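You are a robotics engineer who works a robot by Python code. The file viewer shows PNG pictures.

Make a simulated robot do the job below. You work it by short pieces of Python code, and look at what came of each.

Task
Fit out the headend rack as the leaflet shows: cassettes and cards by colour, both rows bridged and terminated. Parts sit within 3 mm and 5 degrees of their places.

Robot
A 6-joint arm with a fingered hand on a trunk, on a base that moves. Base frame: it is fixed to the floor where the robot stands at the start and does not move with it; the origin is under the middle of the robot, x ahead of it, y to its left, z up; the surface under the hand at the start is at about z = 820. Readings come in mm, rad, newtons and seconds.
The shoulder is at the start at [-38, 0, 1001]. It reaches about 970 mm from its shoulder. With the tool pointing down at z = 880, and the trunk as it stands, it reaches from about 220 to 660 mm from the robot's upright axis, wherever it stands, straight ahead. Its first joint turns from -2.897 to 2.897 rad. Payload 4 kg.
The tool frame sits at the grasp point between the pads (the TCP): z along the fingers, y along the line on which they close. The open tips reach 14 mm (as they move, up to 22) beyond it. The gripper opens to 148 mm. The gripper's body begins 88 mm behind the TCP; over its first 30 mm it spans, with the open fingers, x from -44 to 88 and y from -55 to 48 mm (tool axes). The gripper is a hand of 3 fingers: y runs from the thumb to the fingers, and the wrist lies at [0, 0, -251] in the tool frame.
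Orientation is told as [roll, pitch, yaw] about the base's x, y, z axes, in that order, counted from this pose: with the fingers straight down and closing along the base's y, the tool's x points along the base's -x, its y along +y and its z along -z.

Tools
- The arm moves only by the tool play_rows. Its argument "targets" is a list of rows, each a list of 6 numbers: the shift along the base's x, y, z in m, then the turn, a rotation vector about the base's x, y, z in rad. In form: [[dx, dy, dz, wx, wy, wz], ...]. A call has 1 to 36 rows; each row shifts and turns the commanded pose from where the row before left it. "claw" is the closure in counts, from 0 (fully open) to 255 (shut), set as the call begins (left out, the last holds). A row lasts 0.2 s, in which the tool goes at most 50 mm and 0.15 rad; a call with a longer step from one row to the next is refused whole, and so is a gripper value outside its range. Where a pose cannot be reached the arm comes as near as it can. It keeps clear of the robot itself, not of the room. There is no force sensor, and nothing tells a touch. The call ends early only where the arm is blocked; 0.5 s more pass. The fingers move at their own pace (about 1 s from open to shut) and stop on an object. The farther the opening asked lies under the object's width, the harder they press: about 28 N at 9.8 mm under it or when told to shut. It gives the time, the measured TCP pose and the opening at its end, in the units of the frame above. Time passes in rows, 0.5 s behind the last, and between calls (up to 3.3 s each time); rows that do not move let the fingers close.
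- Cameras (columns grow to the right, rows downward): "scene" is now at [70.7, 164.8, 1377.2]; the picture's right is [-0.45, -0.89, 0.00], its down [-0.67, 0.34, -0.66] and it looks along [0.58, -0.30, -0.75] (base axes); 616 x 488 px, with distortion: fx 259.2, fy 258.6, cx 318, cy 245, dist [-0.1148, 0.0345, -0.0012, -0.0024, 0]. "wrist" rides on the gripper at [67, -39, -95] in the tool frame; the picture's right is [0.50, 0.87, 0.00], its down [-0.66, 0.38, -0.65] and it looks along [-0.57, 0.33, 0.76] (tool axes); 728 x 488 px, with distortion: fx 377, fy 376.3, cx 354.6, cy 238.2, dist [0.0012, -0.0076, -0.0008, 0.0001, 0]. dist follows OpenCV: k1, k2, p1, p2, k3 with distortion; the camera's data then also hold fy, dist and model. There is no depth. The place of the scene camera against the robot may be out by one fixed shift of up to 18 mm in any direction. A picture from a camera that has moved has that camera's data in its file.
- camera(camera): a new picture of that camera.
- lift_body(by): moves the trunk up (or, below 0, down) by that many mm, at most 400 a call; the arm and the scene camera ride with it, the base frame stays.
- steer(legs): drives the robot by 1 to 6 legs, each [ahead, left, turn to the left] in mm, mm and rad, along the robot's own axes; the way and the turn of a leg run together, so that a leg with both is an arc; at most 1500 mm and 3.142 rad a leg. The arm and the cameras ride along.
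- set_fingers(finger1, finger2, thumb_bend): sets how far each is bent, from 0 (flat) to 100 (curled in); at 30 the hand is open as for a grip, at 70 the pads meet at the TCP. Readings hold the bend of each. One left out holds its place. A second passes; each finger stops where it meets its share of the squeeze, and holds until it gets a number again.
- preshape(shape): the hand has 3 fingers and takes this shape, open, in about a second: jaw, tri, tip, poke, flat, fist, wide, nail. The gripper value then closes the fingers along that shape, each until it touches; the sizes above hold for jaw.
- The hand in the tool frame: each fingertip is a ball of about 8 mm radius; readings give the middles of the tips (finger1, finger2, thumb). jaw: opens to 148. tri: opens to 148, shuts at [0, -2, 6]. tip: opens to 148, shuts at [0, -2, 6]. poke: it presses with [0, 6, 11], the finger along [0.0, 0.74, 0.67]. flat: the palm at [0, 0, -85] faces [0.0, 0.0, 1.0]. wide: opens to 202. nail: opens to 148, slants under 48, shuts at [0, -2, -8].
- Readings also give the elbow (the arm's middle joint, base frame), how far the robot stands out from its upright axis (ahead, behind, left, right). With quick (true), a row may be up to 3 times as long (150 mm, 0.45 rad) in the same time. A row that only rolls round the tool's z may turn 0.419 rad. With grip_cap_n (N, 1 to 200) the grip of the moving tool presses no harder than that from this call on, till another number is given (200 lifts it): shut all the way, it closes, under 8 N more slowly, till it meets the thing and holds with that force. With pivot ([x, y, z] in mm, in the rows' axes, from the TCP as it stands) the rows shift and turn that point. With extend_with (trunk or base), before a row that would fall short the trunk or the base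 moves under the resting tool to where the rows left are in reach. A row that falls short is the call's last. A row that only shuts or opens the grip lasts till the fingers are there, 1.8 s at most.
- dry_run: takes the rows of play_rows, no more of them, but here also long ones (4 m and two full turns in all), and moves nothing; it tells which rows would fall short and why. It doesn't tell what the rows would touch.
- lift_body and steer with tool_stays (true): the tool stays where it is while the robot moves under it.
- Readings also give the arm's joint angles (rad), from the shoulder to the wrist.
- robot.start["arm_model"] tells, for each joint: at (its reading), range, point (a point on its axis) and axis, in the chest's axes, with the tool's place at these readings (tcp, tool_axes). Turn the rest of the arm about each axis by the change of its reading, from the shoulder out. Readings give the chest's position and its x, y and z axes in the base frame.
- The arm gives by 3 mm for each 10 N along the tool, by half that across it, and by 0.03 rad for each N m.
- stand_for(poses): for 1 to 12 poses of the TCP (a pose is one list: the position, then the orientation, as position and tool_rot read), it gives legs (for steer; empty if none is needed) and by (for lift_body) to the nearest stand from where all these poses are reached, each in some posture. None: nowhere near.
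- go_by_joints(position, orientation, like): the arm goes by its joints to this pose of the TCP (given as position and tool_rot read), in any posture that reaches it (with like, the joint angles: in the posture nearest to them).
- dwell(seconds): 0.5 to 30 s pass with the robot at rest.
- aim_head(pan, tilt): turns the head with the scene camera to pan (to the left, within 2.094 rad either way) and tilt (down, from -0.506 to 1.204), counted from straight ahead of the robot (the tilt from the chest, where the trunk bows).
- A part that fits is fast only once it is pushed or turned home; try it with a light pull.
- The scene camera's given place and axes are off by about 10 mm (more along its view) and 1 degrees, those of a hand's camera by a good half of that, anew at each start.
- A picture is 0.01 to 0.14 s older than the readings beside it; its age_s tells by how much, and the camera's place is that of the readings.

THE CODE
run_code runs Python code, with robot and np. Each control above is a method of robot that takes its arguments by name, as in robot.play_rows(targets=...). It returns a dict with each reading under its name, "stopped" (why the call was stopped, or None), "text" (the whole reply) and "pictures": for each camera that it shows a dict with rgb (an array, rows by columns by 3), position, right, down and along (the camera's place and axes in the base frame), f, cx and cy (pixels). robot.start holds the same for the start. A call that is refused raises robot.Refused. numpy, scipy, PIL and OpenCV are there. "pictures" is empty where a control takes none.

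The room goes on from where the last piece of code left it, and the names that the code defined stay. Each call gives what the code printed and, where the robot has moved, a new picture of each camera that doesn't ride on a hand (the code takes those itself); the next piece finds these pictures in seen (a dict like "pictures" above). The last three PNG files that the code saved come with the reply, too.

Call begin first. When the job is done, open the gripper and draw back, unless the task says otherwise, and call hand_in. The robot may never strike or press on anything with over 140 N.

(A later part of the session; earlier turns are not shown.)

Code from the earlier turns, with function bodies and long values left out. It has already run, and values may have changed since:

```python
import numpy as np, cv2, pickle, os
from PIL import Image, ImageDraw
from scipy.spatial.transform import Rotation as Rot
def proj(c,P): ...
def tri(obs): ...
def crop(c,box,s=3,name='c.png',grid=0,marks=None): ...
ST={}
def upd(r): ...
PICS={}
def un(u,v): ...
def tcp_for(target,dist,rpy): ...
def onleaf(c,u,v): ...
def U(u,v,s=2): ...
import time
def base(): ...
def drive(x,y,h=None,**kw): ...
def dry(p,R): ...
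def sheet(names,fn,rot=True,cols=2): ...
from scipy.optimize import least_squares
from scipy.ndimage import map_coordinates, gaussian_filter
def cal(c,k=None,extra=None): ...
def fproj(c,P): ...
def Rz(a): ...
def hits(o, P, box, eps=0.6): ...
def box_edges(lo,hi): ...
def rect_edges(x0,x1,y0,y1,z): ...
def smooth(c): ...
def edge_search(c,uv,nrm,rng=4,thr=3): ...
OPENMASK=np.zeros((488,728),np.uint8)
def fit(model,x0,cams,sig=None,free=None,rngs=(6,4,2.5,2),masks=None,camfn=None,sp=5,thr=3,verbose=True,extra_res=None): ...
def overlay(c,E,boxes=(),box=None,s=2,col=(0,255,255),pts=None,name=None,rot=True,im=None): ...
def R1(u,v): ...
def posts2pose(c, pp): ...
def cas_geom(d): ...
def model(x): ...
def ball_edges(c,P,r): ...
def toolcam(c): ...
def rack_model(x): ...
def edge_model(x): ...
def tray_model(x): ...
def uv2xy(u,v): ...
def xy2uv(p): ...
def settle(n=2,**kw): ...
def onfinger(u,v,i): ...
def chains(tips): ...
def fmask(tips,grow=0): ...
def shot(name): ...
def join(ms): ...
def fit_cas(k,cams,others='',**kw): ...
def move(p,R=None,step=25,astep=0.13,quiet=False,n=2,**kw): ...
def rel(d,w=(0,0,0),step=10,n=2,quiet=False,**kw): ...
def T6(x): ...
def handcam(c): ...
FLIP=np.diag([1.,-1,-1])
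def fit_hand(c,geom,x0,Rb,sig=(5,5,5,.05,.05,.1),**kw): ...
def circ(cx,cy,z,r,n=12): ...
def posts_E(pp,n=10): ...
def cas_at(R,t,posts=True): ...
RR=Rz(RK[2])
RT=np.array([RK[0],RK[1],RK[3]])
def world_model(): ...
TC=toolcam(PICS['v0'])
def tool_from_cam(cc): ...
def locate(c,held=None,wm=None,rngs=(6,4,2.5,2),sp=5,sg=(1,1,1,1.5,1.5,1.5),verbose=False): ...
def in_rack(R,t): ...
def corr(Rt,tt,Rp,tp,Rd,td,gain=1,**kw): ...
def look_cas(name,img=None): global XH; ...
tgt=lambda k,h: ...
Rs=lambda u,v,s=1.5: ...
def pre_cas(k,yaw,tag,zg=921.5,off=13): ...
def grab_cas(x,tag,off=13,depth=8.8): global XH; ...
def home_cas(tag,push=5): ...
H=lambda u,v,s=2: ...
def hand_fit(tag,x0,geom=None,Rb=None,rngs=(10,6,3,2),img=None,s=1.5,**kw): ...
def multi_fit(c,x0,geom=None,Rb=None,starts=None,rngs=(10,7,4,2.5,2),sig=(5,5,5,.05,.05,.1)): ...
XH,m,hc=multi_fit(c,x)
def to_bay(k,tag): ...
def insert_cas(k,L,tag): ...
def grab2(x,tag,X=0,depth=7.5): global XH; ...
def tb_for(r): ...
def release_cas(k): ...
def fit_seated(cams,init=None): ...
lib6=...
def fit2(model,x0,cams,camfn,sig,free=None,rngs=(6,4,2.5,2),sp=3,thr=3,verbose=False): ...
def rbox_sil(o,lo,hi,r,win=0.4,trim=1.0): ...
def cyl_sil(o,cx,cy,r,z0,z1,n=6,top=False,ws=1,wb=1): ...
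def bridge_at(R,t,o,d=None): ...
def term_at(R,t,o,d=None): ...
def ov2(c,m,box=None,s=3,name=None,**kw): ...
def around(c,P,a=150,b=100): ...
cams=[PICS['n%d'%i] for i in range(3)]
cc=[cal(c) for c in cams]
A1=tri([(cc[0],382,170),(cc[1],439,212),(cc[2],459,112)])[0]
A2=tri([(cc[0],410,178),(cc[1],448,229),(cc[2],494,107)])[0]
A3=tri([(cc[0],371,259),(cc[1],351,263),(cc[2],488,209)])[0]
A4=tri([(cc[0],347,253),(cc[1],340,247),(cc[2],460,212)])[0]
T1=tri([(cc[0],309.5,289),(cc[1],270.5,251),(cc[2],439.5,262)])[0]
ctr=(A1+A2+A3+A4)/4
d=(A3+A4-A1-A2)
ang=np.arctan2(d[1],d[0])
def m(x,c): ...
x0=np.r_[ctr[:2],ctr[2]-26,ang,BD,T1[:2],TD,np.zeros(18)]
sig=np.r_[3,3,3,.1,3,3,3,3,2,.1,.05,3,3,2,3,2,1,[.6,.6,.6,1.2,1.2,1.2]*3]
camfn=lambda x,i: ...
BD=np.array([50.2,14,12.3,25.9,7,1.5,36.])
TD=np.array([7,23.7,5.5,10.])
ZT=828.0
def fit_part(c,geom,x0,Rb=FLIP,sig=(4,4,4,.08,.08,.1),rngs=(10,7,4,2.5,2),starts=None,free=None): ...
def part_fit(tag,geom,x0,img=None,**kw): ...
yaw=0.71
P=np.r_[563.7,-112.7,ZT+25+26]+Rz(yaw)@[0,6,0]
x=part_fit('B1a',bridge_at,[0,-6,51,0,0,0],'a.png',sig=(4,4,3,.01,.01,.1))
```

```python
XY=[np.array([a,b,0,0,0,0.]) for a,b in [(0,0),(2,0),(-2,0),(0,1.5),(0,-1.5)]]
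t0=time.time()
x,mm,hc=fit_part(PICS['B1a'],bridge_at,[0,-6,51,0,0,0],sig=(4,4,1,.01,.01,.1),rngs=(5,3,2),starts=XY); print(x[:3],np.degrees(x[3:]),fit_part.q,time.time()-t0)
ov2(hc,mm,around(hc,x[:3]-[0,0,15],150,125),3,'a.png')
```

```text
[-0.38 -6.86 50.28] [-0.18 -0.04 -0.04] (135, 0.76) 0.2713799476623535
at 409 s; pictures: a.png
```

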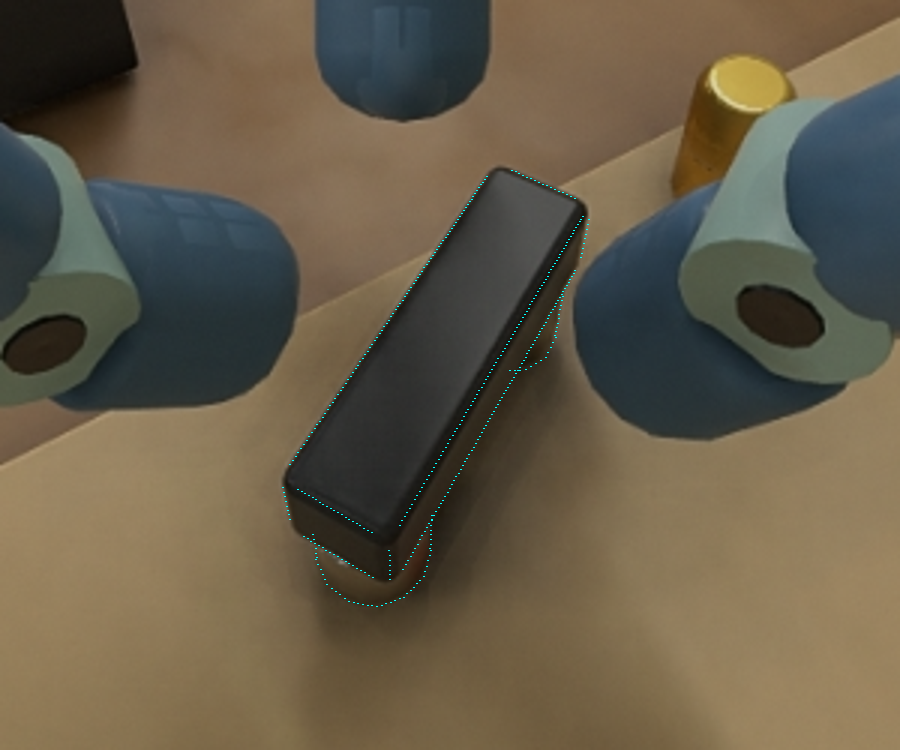

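```python
rel(ST['R']@(x[:3]-[0,-6,25]),step=7)
x=part_fit('B1b',bridge_at,[0,-6,25,0,0,0],sig=(3,3,1.5,.01,.01,.1),rngs=(5,3,2),starts=XY)
rel(ST['R']@np.array([0,x[1]+3.5,0]),step=2,quiet=True); x[1]=-3.5
x=part_fit('B1c',bridge_at,x,'a.png',sig=(3,3,1.5,.03,.01,.1),rngs=(5,3,2),starts=XY)
for tb,im in ((64,None),(67,'b.png'),(70,'c.png')):
    upd(robot.set_fingers(thumb_bend=tb)); x=part_fit('B1d%d'%tb,bridge_at,x,im,sig=(3,3,1.5,.1,.03,.1),rngs=(5,3,2),starts=XY)
```

```text
t 410.5 p [559.7, -107.6, 853.6] rot [0.0, -0.003, 0.705] w 27.6 bend [63.0, 63.0, 59.0] q [1.117, 0.848, 0.0, 1.625, 0.143, 0.628, -1.794]
B1b [-0.02 -6.89 25.13] [-0.27 -0.11 -0.1 ] (169, 0.78) [[17.9, 10.0, 6.0], [-17.7, 11.7, 6.0], [-0.3, -28.0, 6.5]] [63.0, 63.0, 59.0]
B1c [ 0.07 -4.58 24.39] [-0.5  -0.23 -0.43] (165, 0.82) [[17.9, 10.0, 6.0], [-17.7, 11.7, 6.0], [-0.3, -28.0, 6.5]] [63.0, 63.0, 59.0]
B1d64 [ 0.08 -4.35 24.28] [-0.91 -0.13 -0.6 ] (109, 0.75) [[17.9, 10.0, 6.0], [-17.7, 11.7, 6.0], [0.3, -19.2, 6.2]] [63.0, 63.0, 64.0]
B1d67 [-0.06 -4.63 23.36] [ 5.06 -0.66  0.77] (92, 0.85) [[17.9, 10.0, 6.0], [-19.6, 10.7, 5.5], [-0.6, -15.4, 5.1]] [63.0, 63.0, 65.0]
B1d70 [ 0.37 -0.24 25.4 ] [-0.63 -0.01  1.16] (74, 0.78) [[17.5, 12.8, 5.9], [-18.1, 13.3, 6.0], [0.8, -11.7, 9.4]] [62.0, 62.0, 70.0]
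at 415 s; pictures: scene, a.png, b.png, c.png
```

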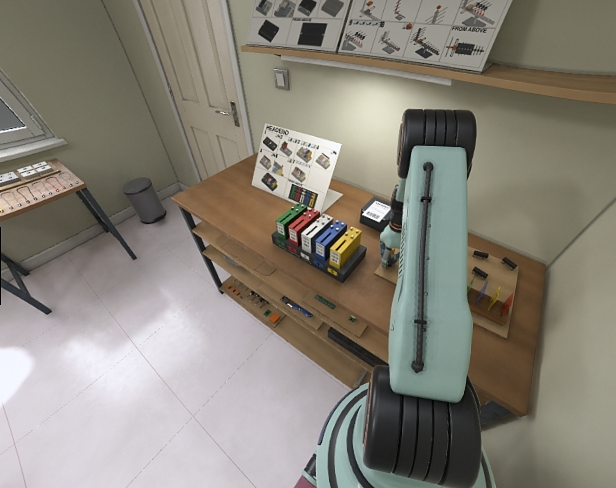

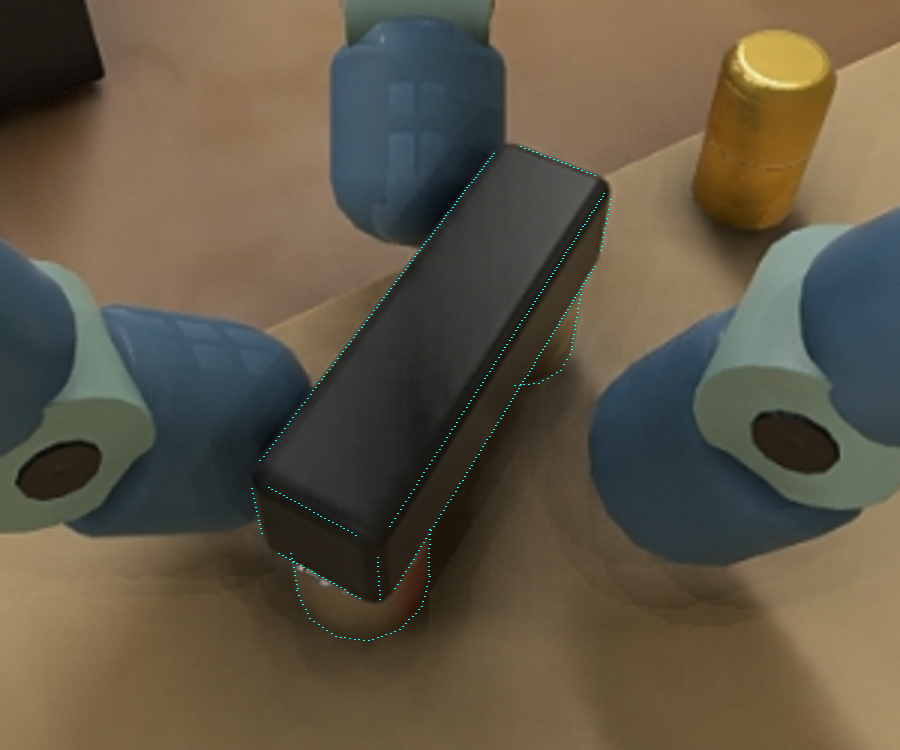

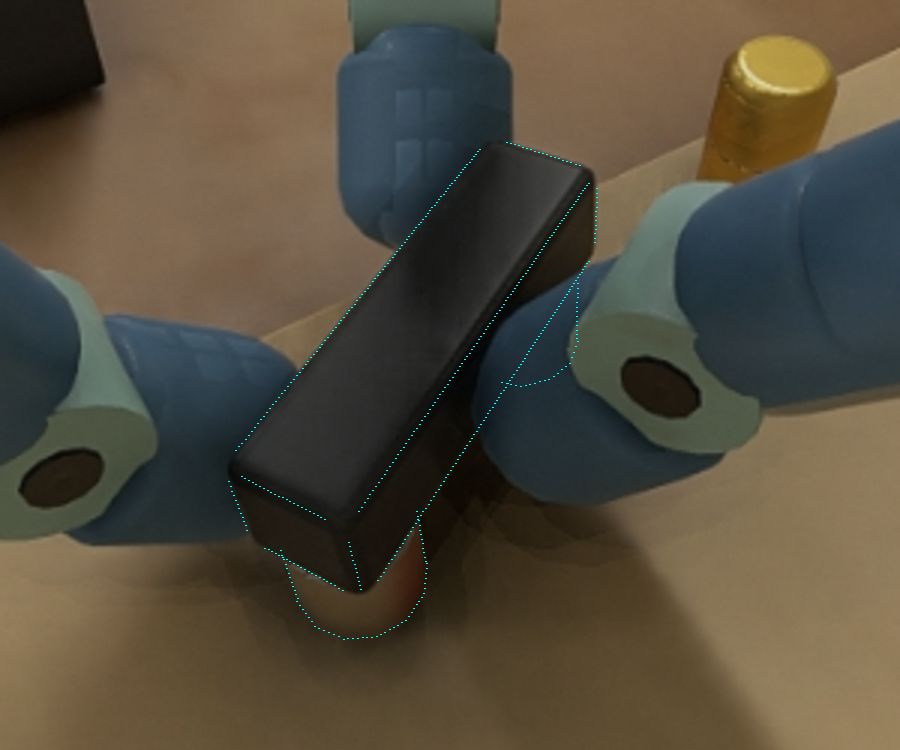

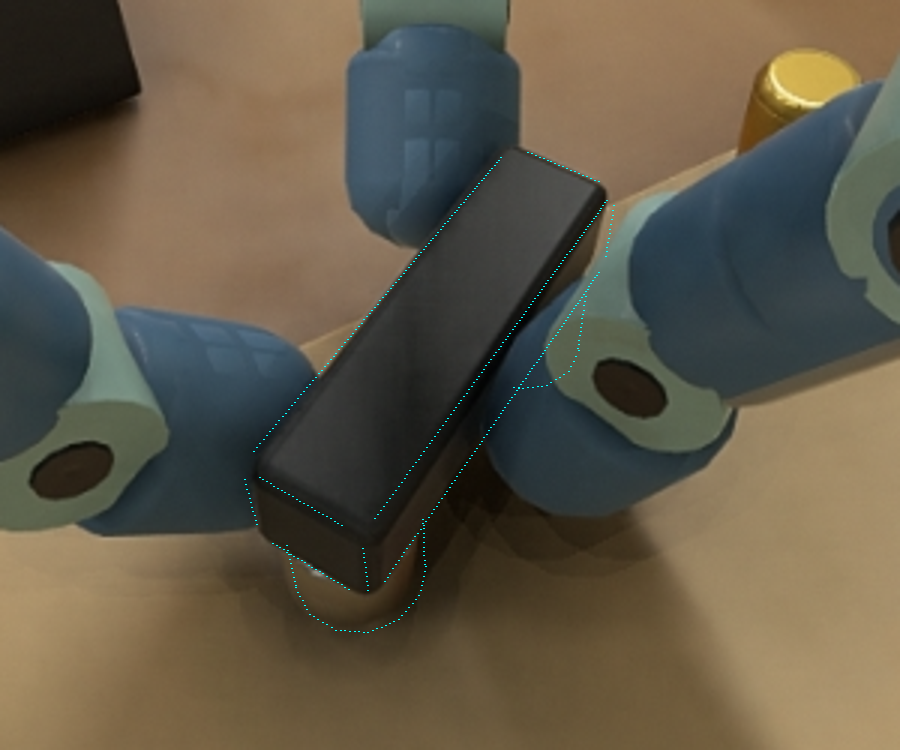

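```python
def fmask(tips,grow=0,which=(0,1,2)):
    m=np.zeros((488,728),np.uint8); c2=dict(TC); c2['dist']=np.zeros(5)
    for i,ch in enumerate(chains(tips)):
        if i not in which: continue
        for k,(r0,r1) in enumerate([(9.5,11.5),(11.5,12.5),(12.5,12.5)]):
            for s in np.linspace(0,1,14):
                P=ch[k]*(1-s)+ch[k+1]*s; E=ball_edges(TC,P,r0*(1-s)+r1*s+grow)[:,0]
                if ((E-TC['position'])@TC['along']).min()<8: continue
                cv2.fillConvexPoly(m,np.clip(fproj(c2,E),-3000,3000).round().astype(np.int32),1)
    return m
def fit_part(c,geom,x0,Rb=FLIP,sig=(4,4,4,.08,.08,.1),rngs=(5,3,2),starts=None,free=None,which=(2,)):
    hc=handcam(c); best=None; c=dict(c); c['mask']=fmask(c['tips'],0,which)
    def m(x,cam):
        R,t=T6(x); return geom(R@Rb,t,cam['position'])
    for d in starts or [np.zeros(6)]:
        x=fit2(m,np.array(x0,float)+d,[c],lambda x,i:hc,sig,rngs=rngs,free=free); sc=np.exp(-(fit2.d/0.7)**2).sum()
        if best is None or sc>best[0]: best=(sc,x,fit2.q)
    fit_part.q=(round(best[0]),)+best[2]; return best[1],m(best[1],hc),hc
def rollstarts(h=19,ys=(0,1.5,-1.5),rs=(0,.08,-.08)):
    return [np.array([0,y-r*h,0,r,0,0.]) for y in ys for r in rs]
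rel([0,0,15],step=3)
x=part_fit('B1e',bridge_at,x,'a.png',sig=(3,3,2,.1,.05,.1),starts=rollstarts())
```

```text
t 416.3 p [561.3, -112.0, 867.9] rot [0.0, -0.003, 0.705] w 16.9 bend [63.0, 63.0, 70.0] q [1.126, 0.82, 0.0, 1.632, 0.14, 0.649, -1.799]
B1e [-0.23 -0.23 25.29] [-9.99 -0.81  2.39] (67, 109, 0.78) [[17.6, 10.4, 5.6], [-18.8, 7.8, 4.2], [0.0, -15.6, 10.8]] [63.0, 63.0, 70.0]
at 416 s; pictures: scene, a.png
```

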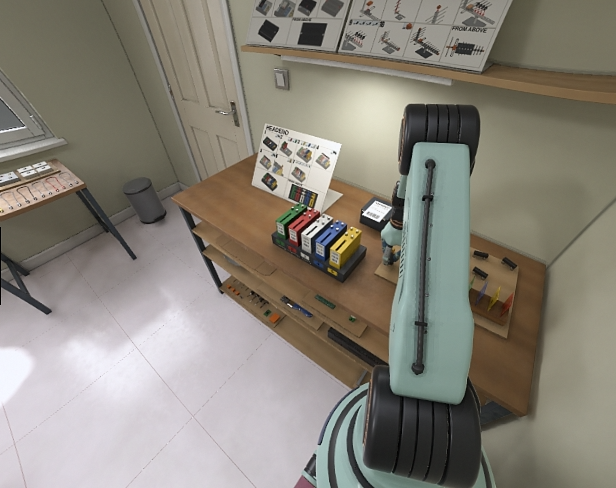

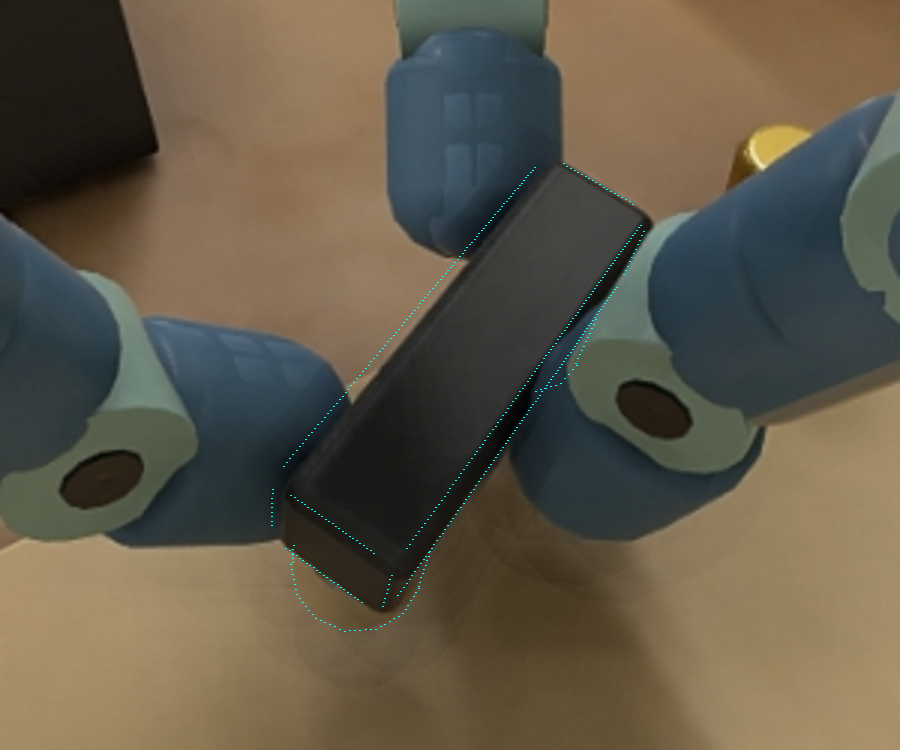

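```python
x,mm,hc=fit_part(PICS['B1e'],bridge_at,[0,-0.5,25,-0.25,0,0.04],sig=(3,3,2,.1,.05,.1),starts=rollstarts(ys=(0,1,-1,2,-2),rs=(0,.08,-.08)))
print(x[:3],np.degrees(x[3:]),fit_part.q); ov2(hc,mm,around(hc,x[:3]-[0,0,15],110,100),4,'a.png')
```

```text
[-0.16  0.33 25.13] [-14.21  -0.73   1.82] (76, 121, 0.74)
at 416 s; pictures: a.png
```

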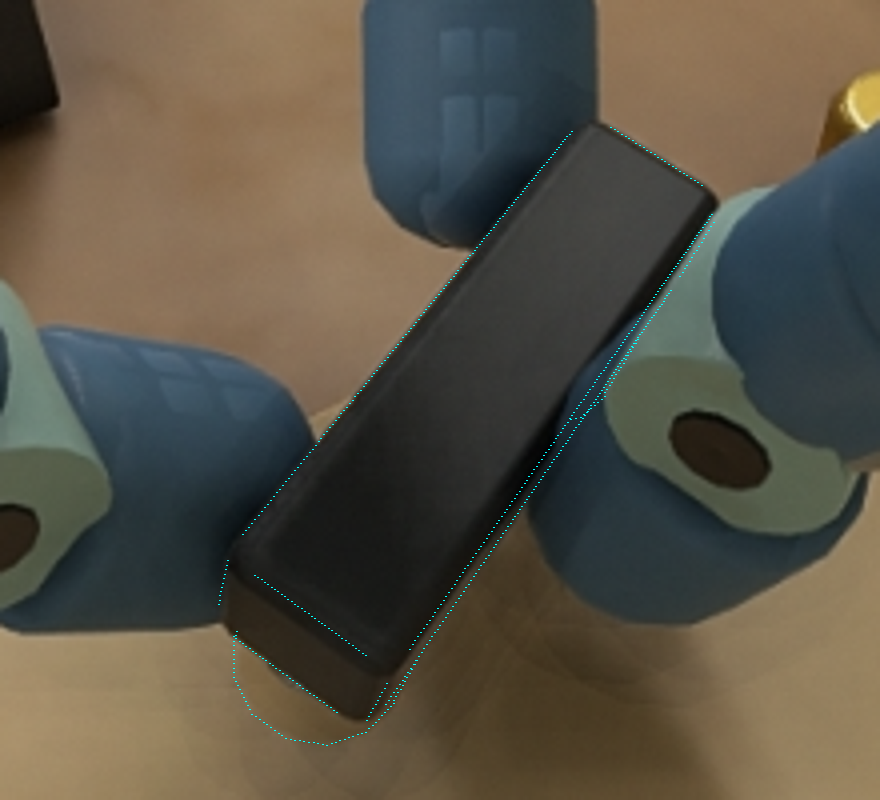

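```python
rel([0,0,-10.5],step=3)
ims=[]
for tb in (69,68,67):
    upd(robot.set_fingers(thumb_bend=tb)); c=shot('B1f%d'%tb)
    x,mm,hc=fit_part(c,bridge_at,[0,-0.5,25,-0.15,0,0.03],sig=(3,3,2,.1,.05,.1),starts=rollstarts(ys=(0,1.5,-1.5,-3),rs=(0,.1,-.1,-.2,.2)))
    print(tb,x[:3],np.degrees(x[3:]),fit_part.q,c['tips'],ST['r']['bend']); ims.append(np.array(ov2(hc,mm,(270,110,440,310),3)))
Image.fromarray(np.hstack(ims)).save('a.png')
```

```text
t 417.6 p [561.2, -110.4, 858.3] rot [0.0, -0.003, 0.705] w 16.9 bend [63.0, 63.0, 70.0] q [1.124, 0.843, 0.0, 1.625, 0.143, 0.635, -1.801]
69 [ 0.47 -1.67 27.1 ] [2.31 0.84 0.35] (75, 129, 0.74) [[18.3, 12.7, 6.4], [-18.8, 12.5, 7.0], [0.7, -12.8, 7.3]] [62.0, 62.0, 69.0]
68 [ 0.85 -5.57 26.01] [-2.23 -0.4  -2.41] (63, 117, 0.78) [[20.0, 6.0, 5.0], [-17.6, 8.0, 4.1], [-0.9, -16.7, 6.6]] [64.0, 65.0, 66.0]
67 [ 0.67 -2.53 26.64] [-10.24  -1.51  -6.02] (83, 139, 0.77) [[20.0, 5.3, 4.6], [-15.9, 8.8, 4.1], [0.5, -18.9, 7.5]] [64.0, 65.0, 66.0]
at 421 s; pictures: scene, a.png
```

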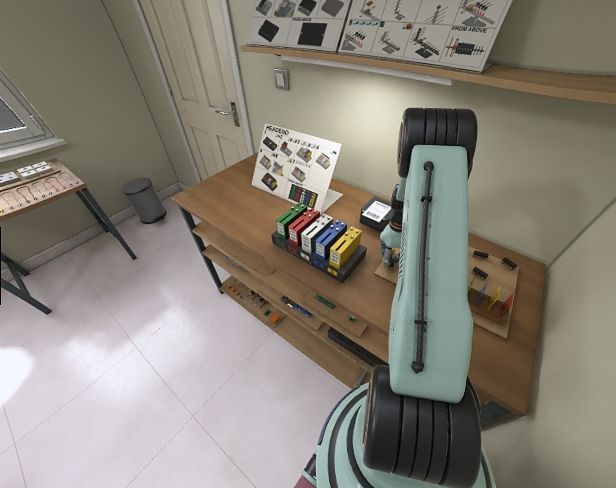

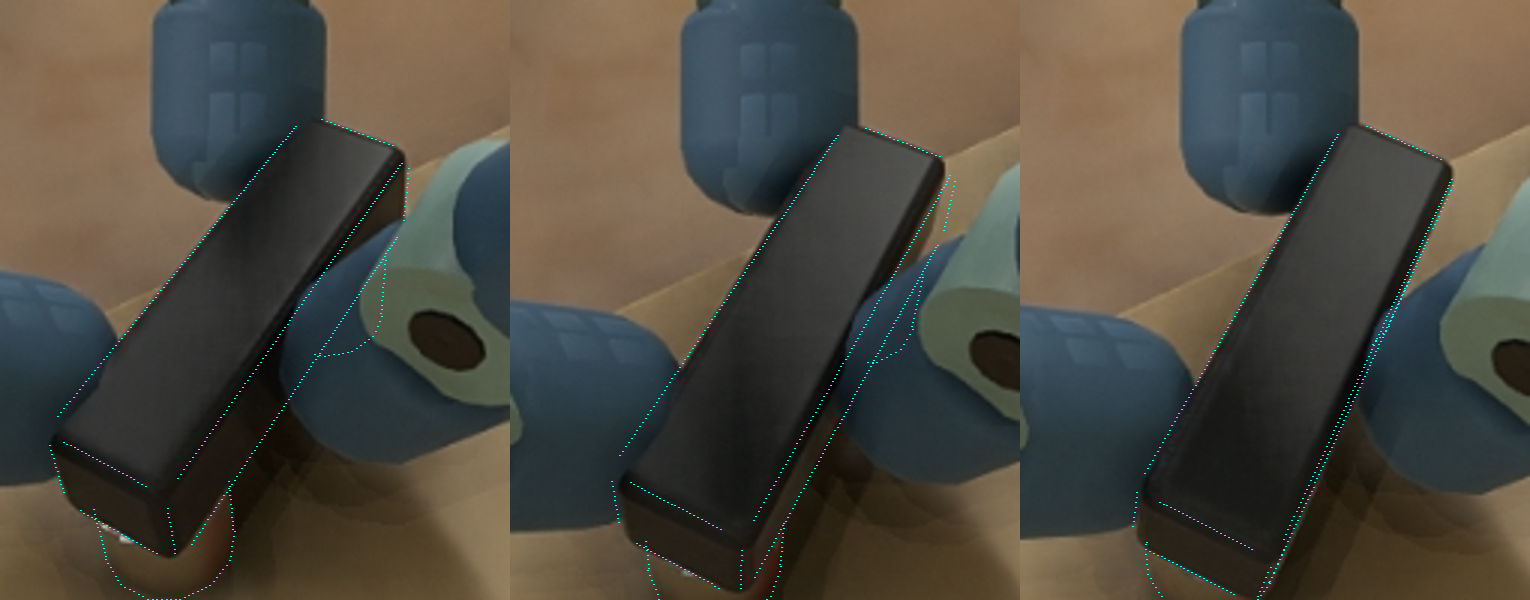

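```python
upd(robot.set_fingers(thumb_bend=68.5)); settle(3); print(ST['r']['fingertips'])
rel([0,0,-3],step=1.5); c=shot('B1g'); print(c['tips'])
settle(4,claw=185); print(ST['r']['fingertips'])
c=shot('B1h')
x,mm,hc=fit_part(c,bridge_at,[0.5,-3,26.5,0,0,0],sig=(3,3,1.5,.01,.01,.1),starts=[np.array([a,b,0,0,0,y]) for a in (0,) for b in (0,2,-2,4,-4) for y in (0,.07,-.07)],which=(0,1,2))
print(x[:3],np.degrees(x[3:]),fit_part.q); ov2(hc,mm,(200,80,510,340),3,'a.png')
```

```text
[[17.3, 14.6, 5.6], [-19.4, 12.6, 6.4], [0.2, -9.6, 4.4]]
t 423.6 p [563.6, -110.6, 855.4] rot [0.0, -0.003, 0.705] w 15.6 bend [63.0, 62.0, 68.0] q [1.126, 0.848, 0.0, 1.62, 0.145, 0.634, -1.803]
[[17.5, 15.6, 5.4], [-19.4, 13.2, 6.2], [0.2, -9.6, 4.4]]
[[24.5, 13.5, 6.3], [-25.6, 15.5, 5.8], [-0.1, -27.9, 6.2]]
[-0.46 -0.44 25.2 ] [-0.03 -0.15 -0.03] (127, 171, 0.94)
at 425 s; pictures: scene, a.png
```

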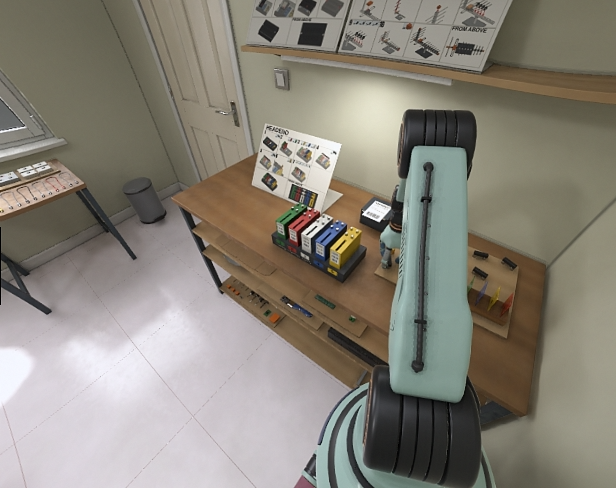

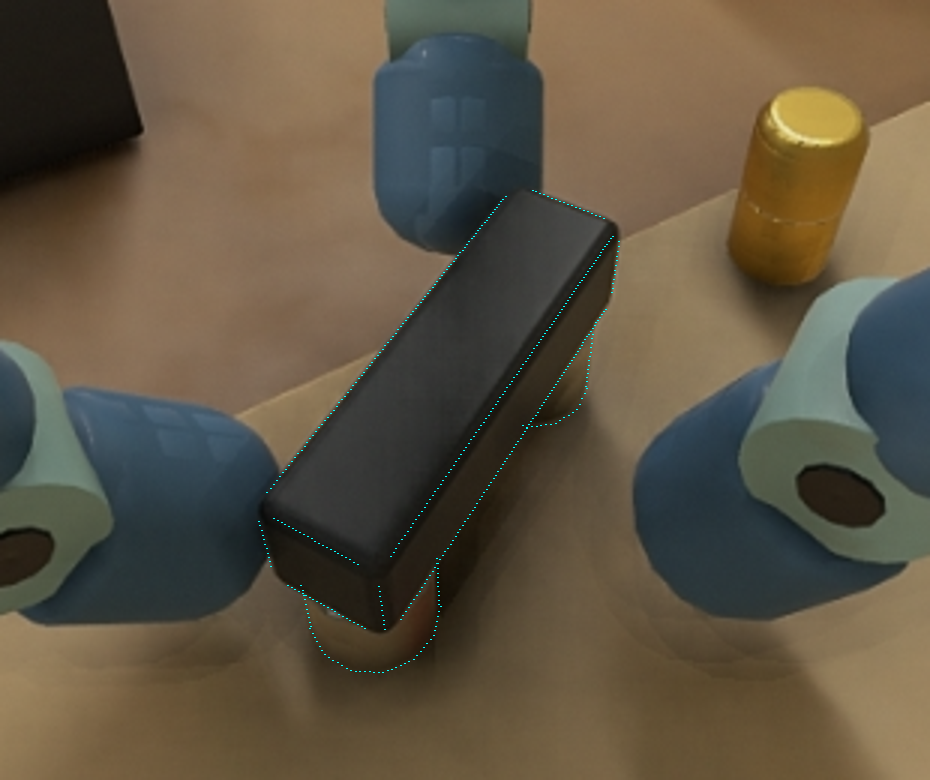

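```python
def strip(tags,fn,geom=None,box=(250,100,470,330),s=2.3):
    Image.fromarray(np.hstack([np.array(STR[t]) for t in tags])).save(fn)
STR={}
def bfit(tag,x0,wide=False,which=(2,),sig=(3,3,2,.1,.05,.1),box=(255,100,465,330),geom=None):
    c=shot(tag)
    st=rollstarts(ys=(0,1.5,-1.5,3,-3),rs=(0,.1,-.1)) if wide else rollstarts(ys=(0,.8,-.8),rs=(0,.04,-.04))
    x,mm,hc=fit_part(c,geom or bridge_at,x0,sig=sig,starts=st,which=which)
    print(tag,x[:3],np.degrees(x[3:]),fit_part.q,c['tips'],ST['r']['bend']); STR[tag]=ov2(hc,mm,box,2.4); return x
rel(ST['R']@np.array([0,x[1]+4.5,0]),step=2,quiet=True); x[1]=-4.5
settle(3,claw=205); x=bfit('B1i',x)
settle(1,claw=255,grip_cap_n=6); settle(4); x=bfit('B1j',x,True)
rel([0,0,6],step=2); x=bfit('B1k',x,True)
upd(robot.dwell(seconds=4)); x=bfit('B1l',x,True)
strip(['B1j','B1k','B1l'],'a.png')
```

```text
B1i [-0.84 -5.88 25.71] [-0.14 -0.31 -0.03] (118, 172, 0.9) [[19.0, 11.2, 5.6], [-20.8, 11.8, 6.5], [-0.2, -22.9, 5.7]] [62.0, 62.0, 62.0]
B1j [-1.26 -4.1  25.15] [-3.56  0.19  0.06] (89, 131, 0.91) [[9.5, 7.5, 5.0], [-10.4, 7.9, 3.6], [-0.2, -17.9, 5.7]] [68.0, 68.0, 65.0]
t 431.0 p [560.9, -107.8, 860.7] rot [0.0, -0.003, 0.705] w 15.3 bend [68.0, 68.0, 65.0] q [1.117, 0.834, 0.0, 1.628, 0.141, 0.641, -1.792]
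B1k [-0.7  -3.53 24.69] [-7.21  1.   -0.47] (89, 118, 0.88) [[9.5, 7.5, 5.0], [-10.4, 7.9, 3.6], [-0.2, -17.9, 5.7]] [68.0, 68.0, 65.0]
B1l [-0.63 -3.54 24.61] [-7.28  1.11 -0.52] (89, 119, 0.87) [[9.5, 7.5, 5.0], [-10.4, 7.9, 3.6], [-0.2, -17.9, 5.7]] [68.0, 68.0, 65.0]
at 435 s; pictures: scene, a.png
```

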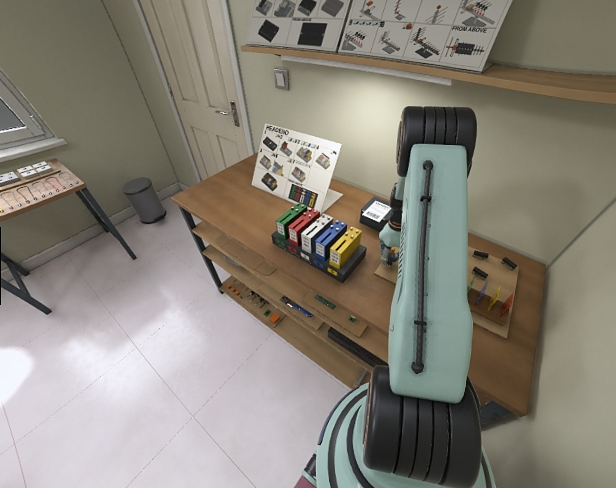

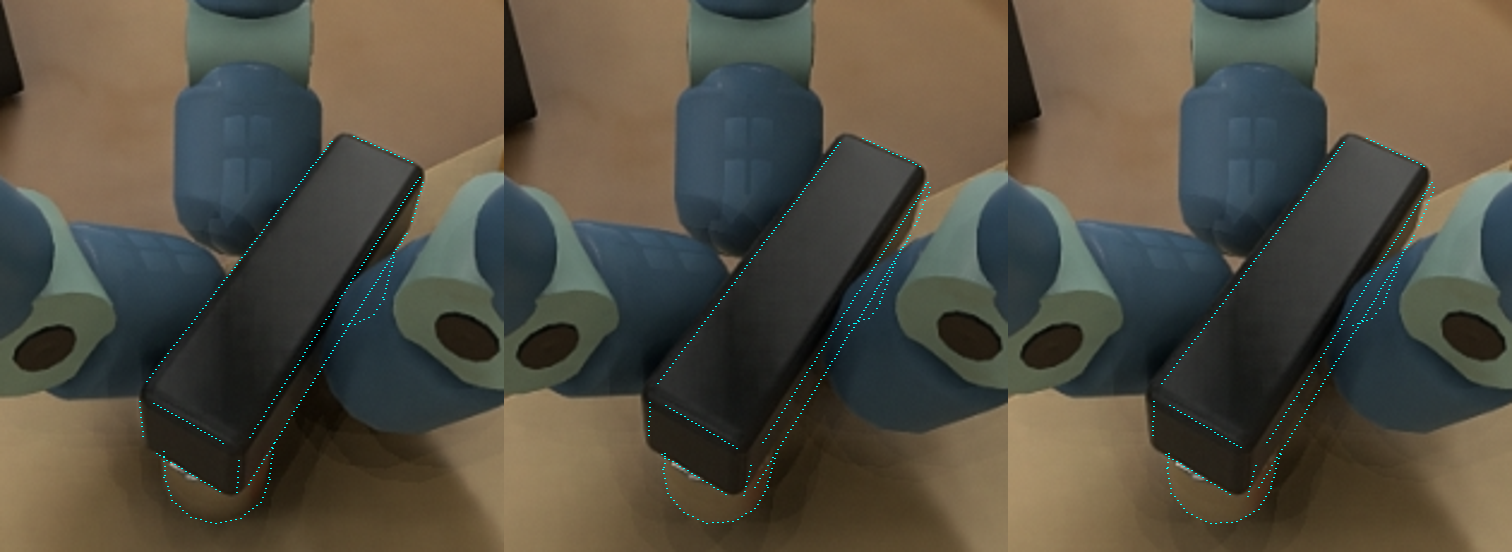

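```python
lib7 = r'''
def edge_search_pol(c,uv,nrm,rng=4,thr=3):
    """nrm points outward; inside is a dark, colourless part"""
    im=smooth(c); s=np.arange(-rng-1,rng+1.01,0.25); tg=np.c_[-nrm[:,1],nrm[:,0]]; prof=0
    for o in (-1.5,-.5,.5,1.5):
        P=uv[:,None,:]+s[None,:,None]*nrm[:,None,:]+o*tg[:,None,:]
        prof=prof+np.stack([map_coordinates(im[...,k],[P[...,1],P[...,0]],order=1,mode='nearest') for k in range(3)],-1)/4
    d=prof[:,4:]-prof[:,:-4]; dl=d.mean(-1); ch=np.linalg.norm(d-dl[...,None],axis=-1)
    g=np.sqrt(3*np.maximum(dl,0)**2+(1.5*ch)**2)*np.where(dl<-1.5,0.3,1); ss=s[2:-2]
    w=np.exp(-0.5*(ss/(rng*0.9))**2)
    pk=np.zeros_like(g,bool); pk[:,2:-2]=(g[:,2:-2]>=g[:,1:-3])&(g[:,2:-2]>g[:,3:-1])
    j=np.clip(np.argmax(g*w*pk,1),2,len(ss)-3); i=np.arange(len(uv))
    a,b,e=g[i,j-2],g[i,j],g[i,j+2]; den=a-2*b+e; den[np.abs(den)<1e-6]=-1e-6
    off=ss[j]+np.clip(0.5*(a-e)/den,-1,1)*0.5
    return uv+off[:,None]*nrm, pk[i,j]&(b>thr), b
'''
src=lib6.replace("            q,ok,g=edge_search(c,uv,nr,rng,thr)\n","""            q,ok,g=edge_search(c,uv,nr,rng,thr)
            pol=we[idx]==1.001
            if pol.any():
                ce=fproj(c,E[we==1.001].reshape(-1,3)).mean(0); sg=np.sign(((uv-ce)*nr).sum(1))[:,None]
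                q2,ok2,g2=edge_search_pol(c,uv,nr*sg,rng,thr); q[pol]=q2[pol]; ok[pol]=ok2[pol]; g[pol]=g2[pol]
""").replace("                    ww=1\n","                    ww=1.001\n").replace("win=0.4","win=0").replace("ws=0.6,wb=0.6","ws=0.4,wb=0.4")
lib6=src; open('lib6.py','w').write(lib6); open('lib7.py','w').write(lib7); exec(lib7); exec(lib6)
# refine the bar's size on pictures where it stands upright
tags=['B1b','B1c','B1h','B1i']; cams=[dict(PICS[t]) for t in tags]; hcs=[handcam(c) for c in cams]
x0=np.r_[BD,[0,-6.9,25.1,0],[0,-4.6,24.4,0],[-.5,-.4,25.2,0],[-.8,-5.9,25.7,0]]
for c in cams: c['mask']=fmask(c['tips'],0,(2,))
def m(x,c):
    p=x[7+4*c['i']:11+4*c['i']]; return bridge_at(Rz(p[3])@FLIP,p[:3],c['position'],x[:7])
for i,h in enumerate(hcs): h['i']=i
x=fit2(m,x0,cams,lambda x,i:hcs[i],np.r_[.3,.3,.3,.3,.2,.3,.01,[2,2,1,.05]*4],rngs=(4,2.5,2),verbose=True); print(x[:7],x[7:].reshape(4,4))
for t in ['B1c','B1j','B1k','B1l']:
    x,mm,hc=fit_part(PICS[t],bridge_at,[-1,-4.3,25,0,0,0],sig=(3,3,2,.1,.05,.1),starts=rollstarts(ys=(0,1.5,-1.5),rs=(0,.1,-.1)))
    print(t,x[:3],np.degrees(x[3:]),fit_part.q); STR[t]=ov2(hc,mm,(255,100,465,330),2.4)
strip(['B1c','B1j','B1l'],'a.png')
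```

```text
n 428 median 0.14 inl 0.90
[50.14 13.8  12.08 26.12  6.96  1.6  36.  ] [[ 0.   -6.97 25.19  0.  ]
 [ 0.12 -4.75 24.41 -0.01]
 [-0.42 -0.47 25.19  0.  ]
 [-0.74 -5.97 25.71  0.  ]]
B1c [-0.15 -4.54 24.6 ] [-0.34 -0.6  -0.29] (78, 112, 0.85)
B1j [-1.3  -3.62 25.13] [-4.97  0.08  0.03] (59, 86, 0.83)
B1k [-1.1  -3.53 25.14] [-4.49  0.4  -0.03] (66, 89, 0.93)
B1l [-1.1  -3.52 25.14] [-4.51  0.41 -0.03] (68, 90, 0.92)
at 435 s; pictures: a.png
```

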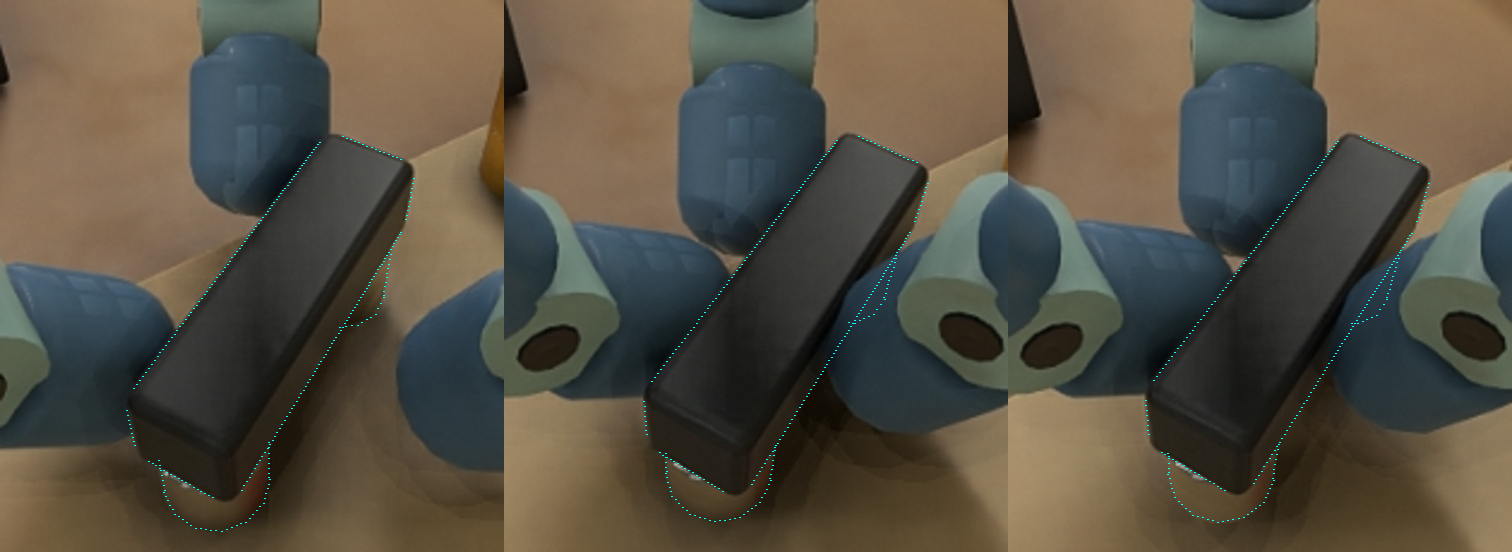

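```python
BD=np.array([50.1,13.85,12.05,26.05,7,1.6,36.])
ZTOP=74.0
def look_part(tag,geom,img=None,Rb=FLIP,which=(2,),wide=False,sig=(2,2,1.5,.06,.04,.06),box=(190,60,520,340)):
    global XH
    c=shot(tag)
    st=rollstarts(ys=(0,1.5,-1.5),rs=(0,.08,-.08)) if wide else rollstarts(ys=(0,.7,-.7),rs=(0,))
    x,mm,hc=fit_part(c,geom,XH,Rb=Rb,sig=sig,starts=st,which=which); XH=x; q=fit_part.q
    cc,Rt,tt=locate(c,mm[1],rngs=(5,3,2),sp=4); R,t=T6(x); Rp=Rt@R@Rb; tp=Rt@t+tt
    a=RR.T@(tp-RT)-[0,0,ZTOP]; b=np.degrees(Rot.from_matrix(RR.T@Rp@RD.T@RR).as_rotvec())
    print(tag,'hand',x[:3],np.degrees(x[3:]),q,'| loc',locate.info[:2],'\n     at',a,'rot',b,'tool',(RR.T@(tt-RT)-[0,0,ZTOP]).round(1))
    if img:
        im=ov2(hc,mm,box,3,rot=False); E,B=world_model(); overlay(cc,E,B+geom(Rp,tp,cc['position'])[1],box=box,im=im,s=3,name=img,col=(255,255,0))
    return Rt,tt,Rp,tp
def ptgt(X,Y,h): return RD,RT+RR@[X+0.1,Y+0.1,ZTOP+h]
def over(X,Y,h,Rb=FLIP,step=25):
    R,t=T6(XH); Rd,td=ptgt(X,Y,h); Rt=Rd@(R@Rb).T; move(td-Rt@t,Rt,step=step,astep=0.12)
XH=x; RD=RR@Rz(-np.pi/2)
rel([0,0,100],step=20); move([540,-60,1020],[0,0,1.2],step=25)
over(48,29,45)
L=look_part('B1m',bridge_at); corr(*L,*ptgt(48,29,22),step=8,quiet=True)
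L=look_part('B1n',bridge_at); corr(*L,*ptgt(48,29,15),step=4,quiet=True)
L=look_part('B1o',bridge_at,'a.png')
```

```text
t 436.5 p [561.2, -108.6, 960.2] rot [0.0, -0.003, 0.705] w 15.3 bend [68.0, 68.0, 65.0] q [1.134, 0.658, 0.0, 1.625, 0.117, 0.82, -1.775]
t 437.9 p [539.0, -61.7, 1019.6] rot [-0.003, -0.003, 1.201] w 15.3 bend [69.0, 69.0, 65.0] q [1.049, 0.588, 0.0, 1.538, 0.098, 0.967, -2.161]
t 440.4 p [473.2, 150.7, 1011.9] rot [-0.079, -0.006, 1.74] w 15.2 bend [69.0, 69.0, 65.0] q [0.712, 0.862, 0.0, 0.995, 0.005, 1.157, -2.309]
B1m hand [-0.76 -3.72 25.34] [-3.69  1.66 -0.22] (78, 101, 0.94) | loc (673, 0.22) 
     at [48.38 28.93 44.57] rot [-1.39 -0.9  -0.21] tool [42.6 28.1 69.5]
B1n hand [-0.71 -3.75 25.37] [-3.55  1.81 -0.31] (71, 93, 0.9) | loc (639, 0.26) 
     at [47.84 29.68 21.65] rot [-0.16 -0.31  0.27] tool [42.4 28.2 46.7]
B1o hand [-0.69 -3.98 24.07] [-4.41  0.7   0.18] (72, 89, 0.92) | loc (629, 0.29) 
     at [48.33 29.42 15.97] rot [ 1.18  0.84 -0.47] tool [42.8 28.  39.7]
at 443 s; pictures: scene, a.png
```

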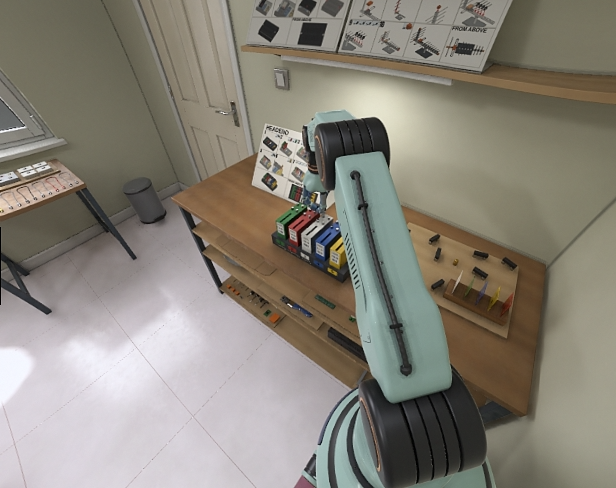

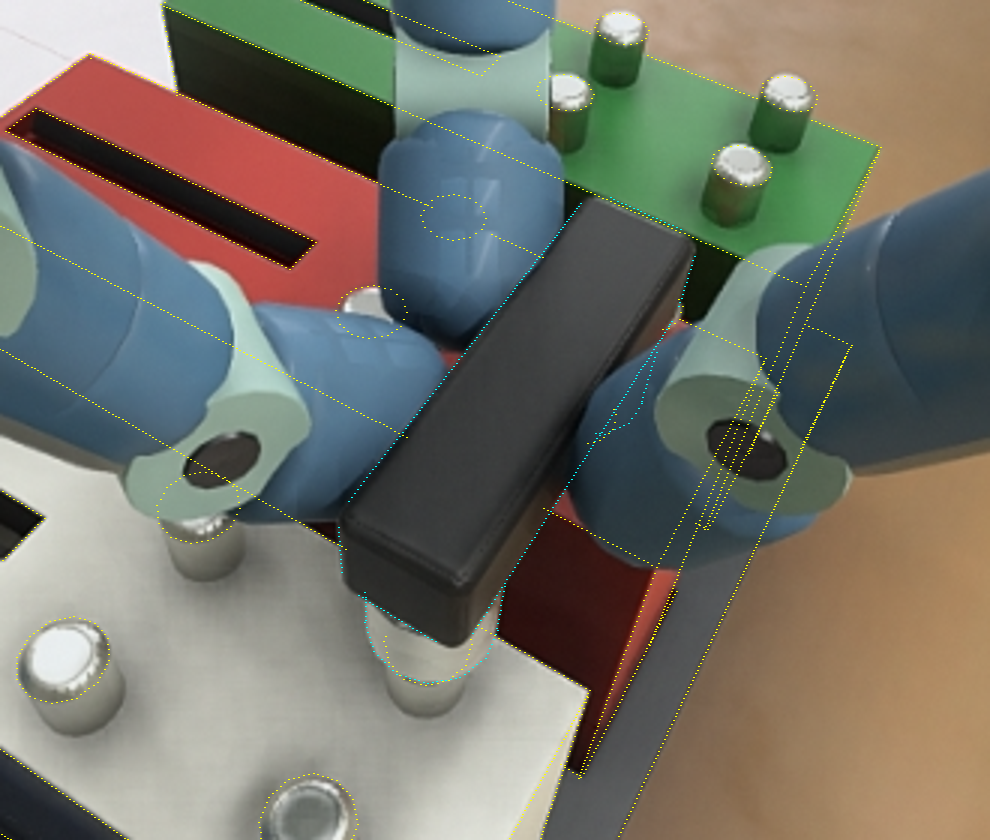

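```python
def joint_hand(tags,geom,x0,Rb=FLIP,which=(2,)):
    cams=[dict(PICS[t]) for t in tags]; hcs=[handcam(c) for c in cams]
    for c in cams: c['mask']=fmask(c['tips'],0,which)
    def m(x,cam):
        R,t=T6(x); return geom(R@Rb,t,cam['position'])
    x=fit2(m,x0,cams,lambda x,i:hcs[i],(2,2,1.5,.06,.04,.06),rngs=(3,2)); print('joint',x[:3],np.degrees(x[3:]),fit2.q); return x
def with_hand(L,x,Rb=FLIP):
    R,t=T6(x); return L[0],L[1],L[0]@R@Rb,L[0]@t+L[1]
XJ=joint_hand(['B1m','B1n','B1o'],bridge_at,XH)
for i,h in enumerate((13,9,6,3)):
    corr(*with_hand(L,XJ),*ptgt(48,29,h),step=2,quiet=True); XH=XJ.copy(); L=look_part('B1p%d'%i,bridge_at,'a.png')
    hh=(RR.T@(with_hand(L,XJ)[3]-RT))[2]-ZTOP
    if hh>h+1.8: print('stop',hh); break
```

```text
joint [-0.58 -3.73 25.24] [-3.76  2.02 -0.35] (284, 0.94)
B1p0 hand [-0.6  -4.17 23.54] [-4.7   0.42  0.49] (68, 91, 0.93) | loc (630, 0.29) 
     at [48.44 29.28 15.52] rot [ 1.45  1.03 -0.8 ] tool [42.8 28.  38.7]
B1p1 hand [-0.7  -3.77 25.54] [-3.56  1.99 -0.37] (70, 90, 0.96) | loc (654, 0.28) 
     at [47.48 28.94  8.35] rot [-0.13 -0.14 -0.02] tool [42.1 27.4 33.6]
B1p2 hand [-0.76 -3.67 25.47] [-3.93  1.74 -0.51] (65, 93, 0.88) | loc (650, 0.3) 
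     at [48.09 29.73  6.12] rot [ 0.35 -0.    0.2 ] tool [42.7 28.1 31.2]
B1p3 hand [-0.66 -3.81 25.4 ] [-3.68  1.95 -0.39] (61, 87, 0.9) | loc (649, 0.32) 
     at [48.13 29.74  2.49] rot [ 0.22 -0.34  0.04] tool [42.5 28.2 27.5]
at 446 s; pictures: scene, a.png
```

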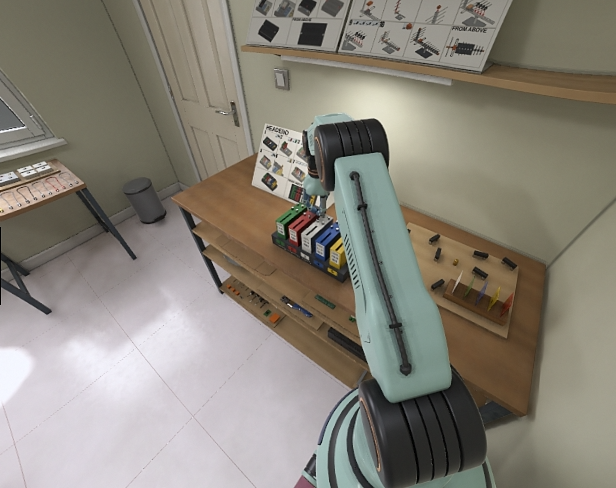

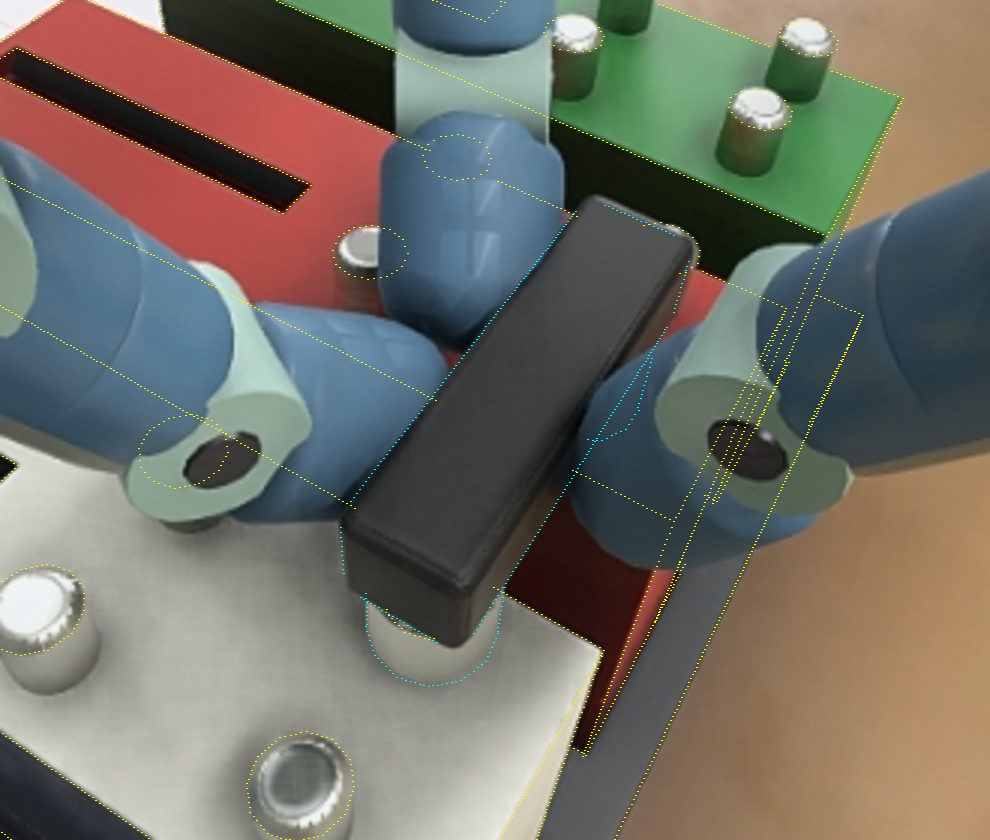

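```python
for i,dz in enumerate((-2,-2,-1.5)):
    rel([0,0,dz],step=1,quiet=True); L=look_part('B1q%d'%i,bridge_at,'a.png')
```

```text
B1q0 hand [-0.67 -3.86 25.4 ] [-3.57  1.95 -0.35] (63, 92, 0.86) | loc (654, 0.29) 
     at [48.16 29.77  1.53] rot [ 0.18 -0.51 -0.03] tool [42.5 28.2 26.6]
B1q1 hand [-1.01 -3.77 25.21] [-3.8   1.53 -0.44] (62, 96, 0.83) | loc (666, 0.3) 
     at [47.84 29.8  -1.  ] rot [0.38 0.16 0.14] tool [42.5 28.  23.9]
B1q2 hand [-0.82 -3.89 24.91] [-3.79  2.03 -0.21] (68, 97, 0.87) | loc (660, 0.32) 
     at [47.84 29.8  -1.26] rot [-0.12  0.12 -0.1 ] tool [42.4 28.2 23.3]
at 449 s; pictures: scene, a.png
```

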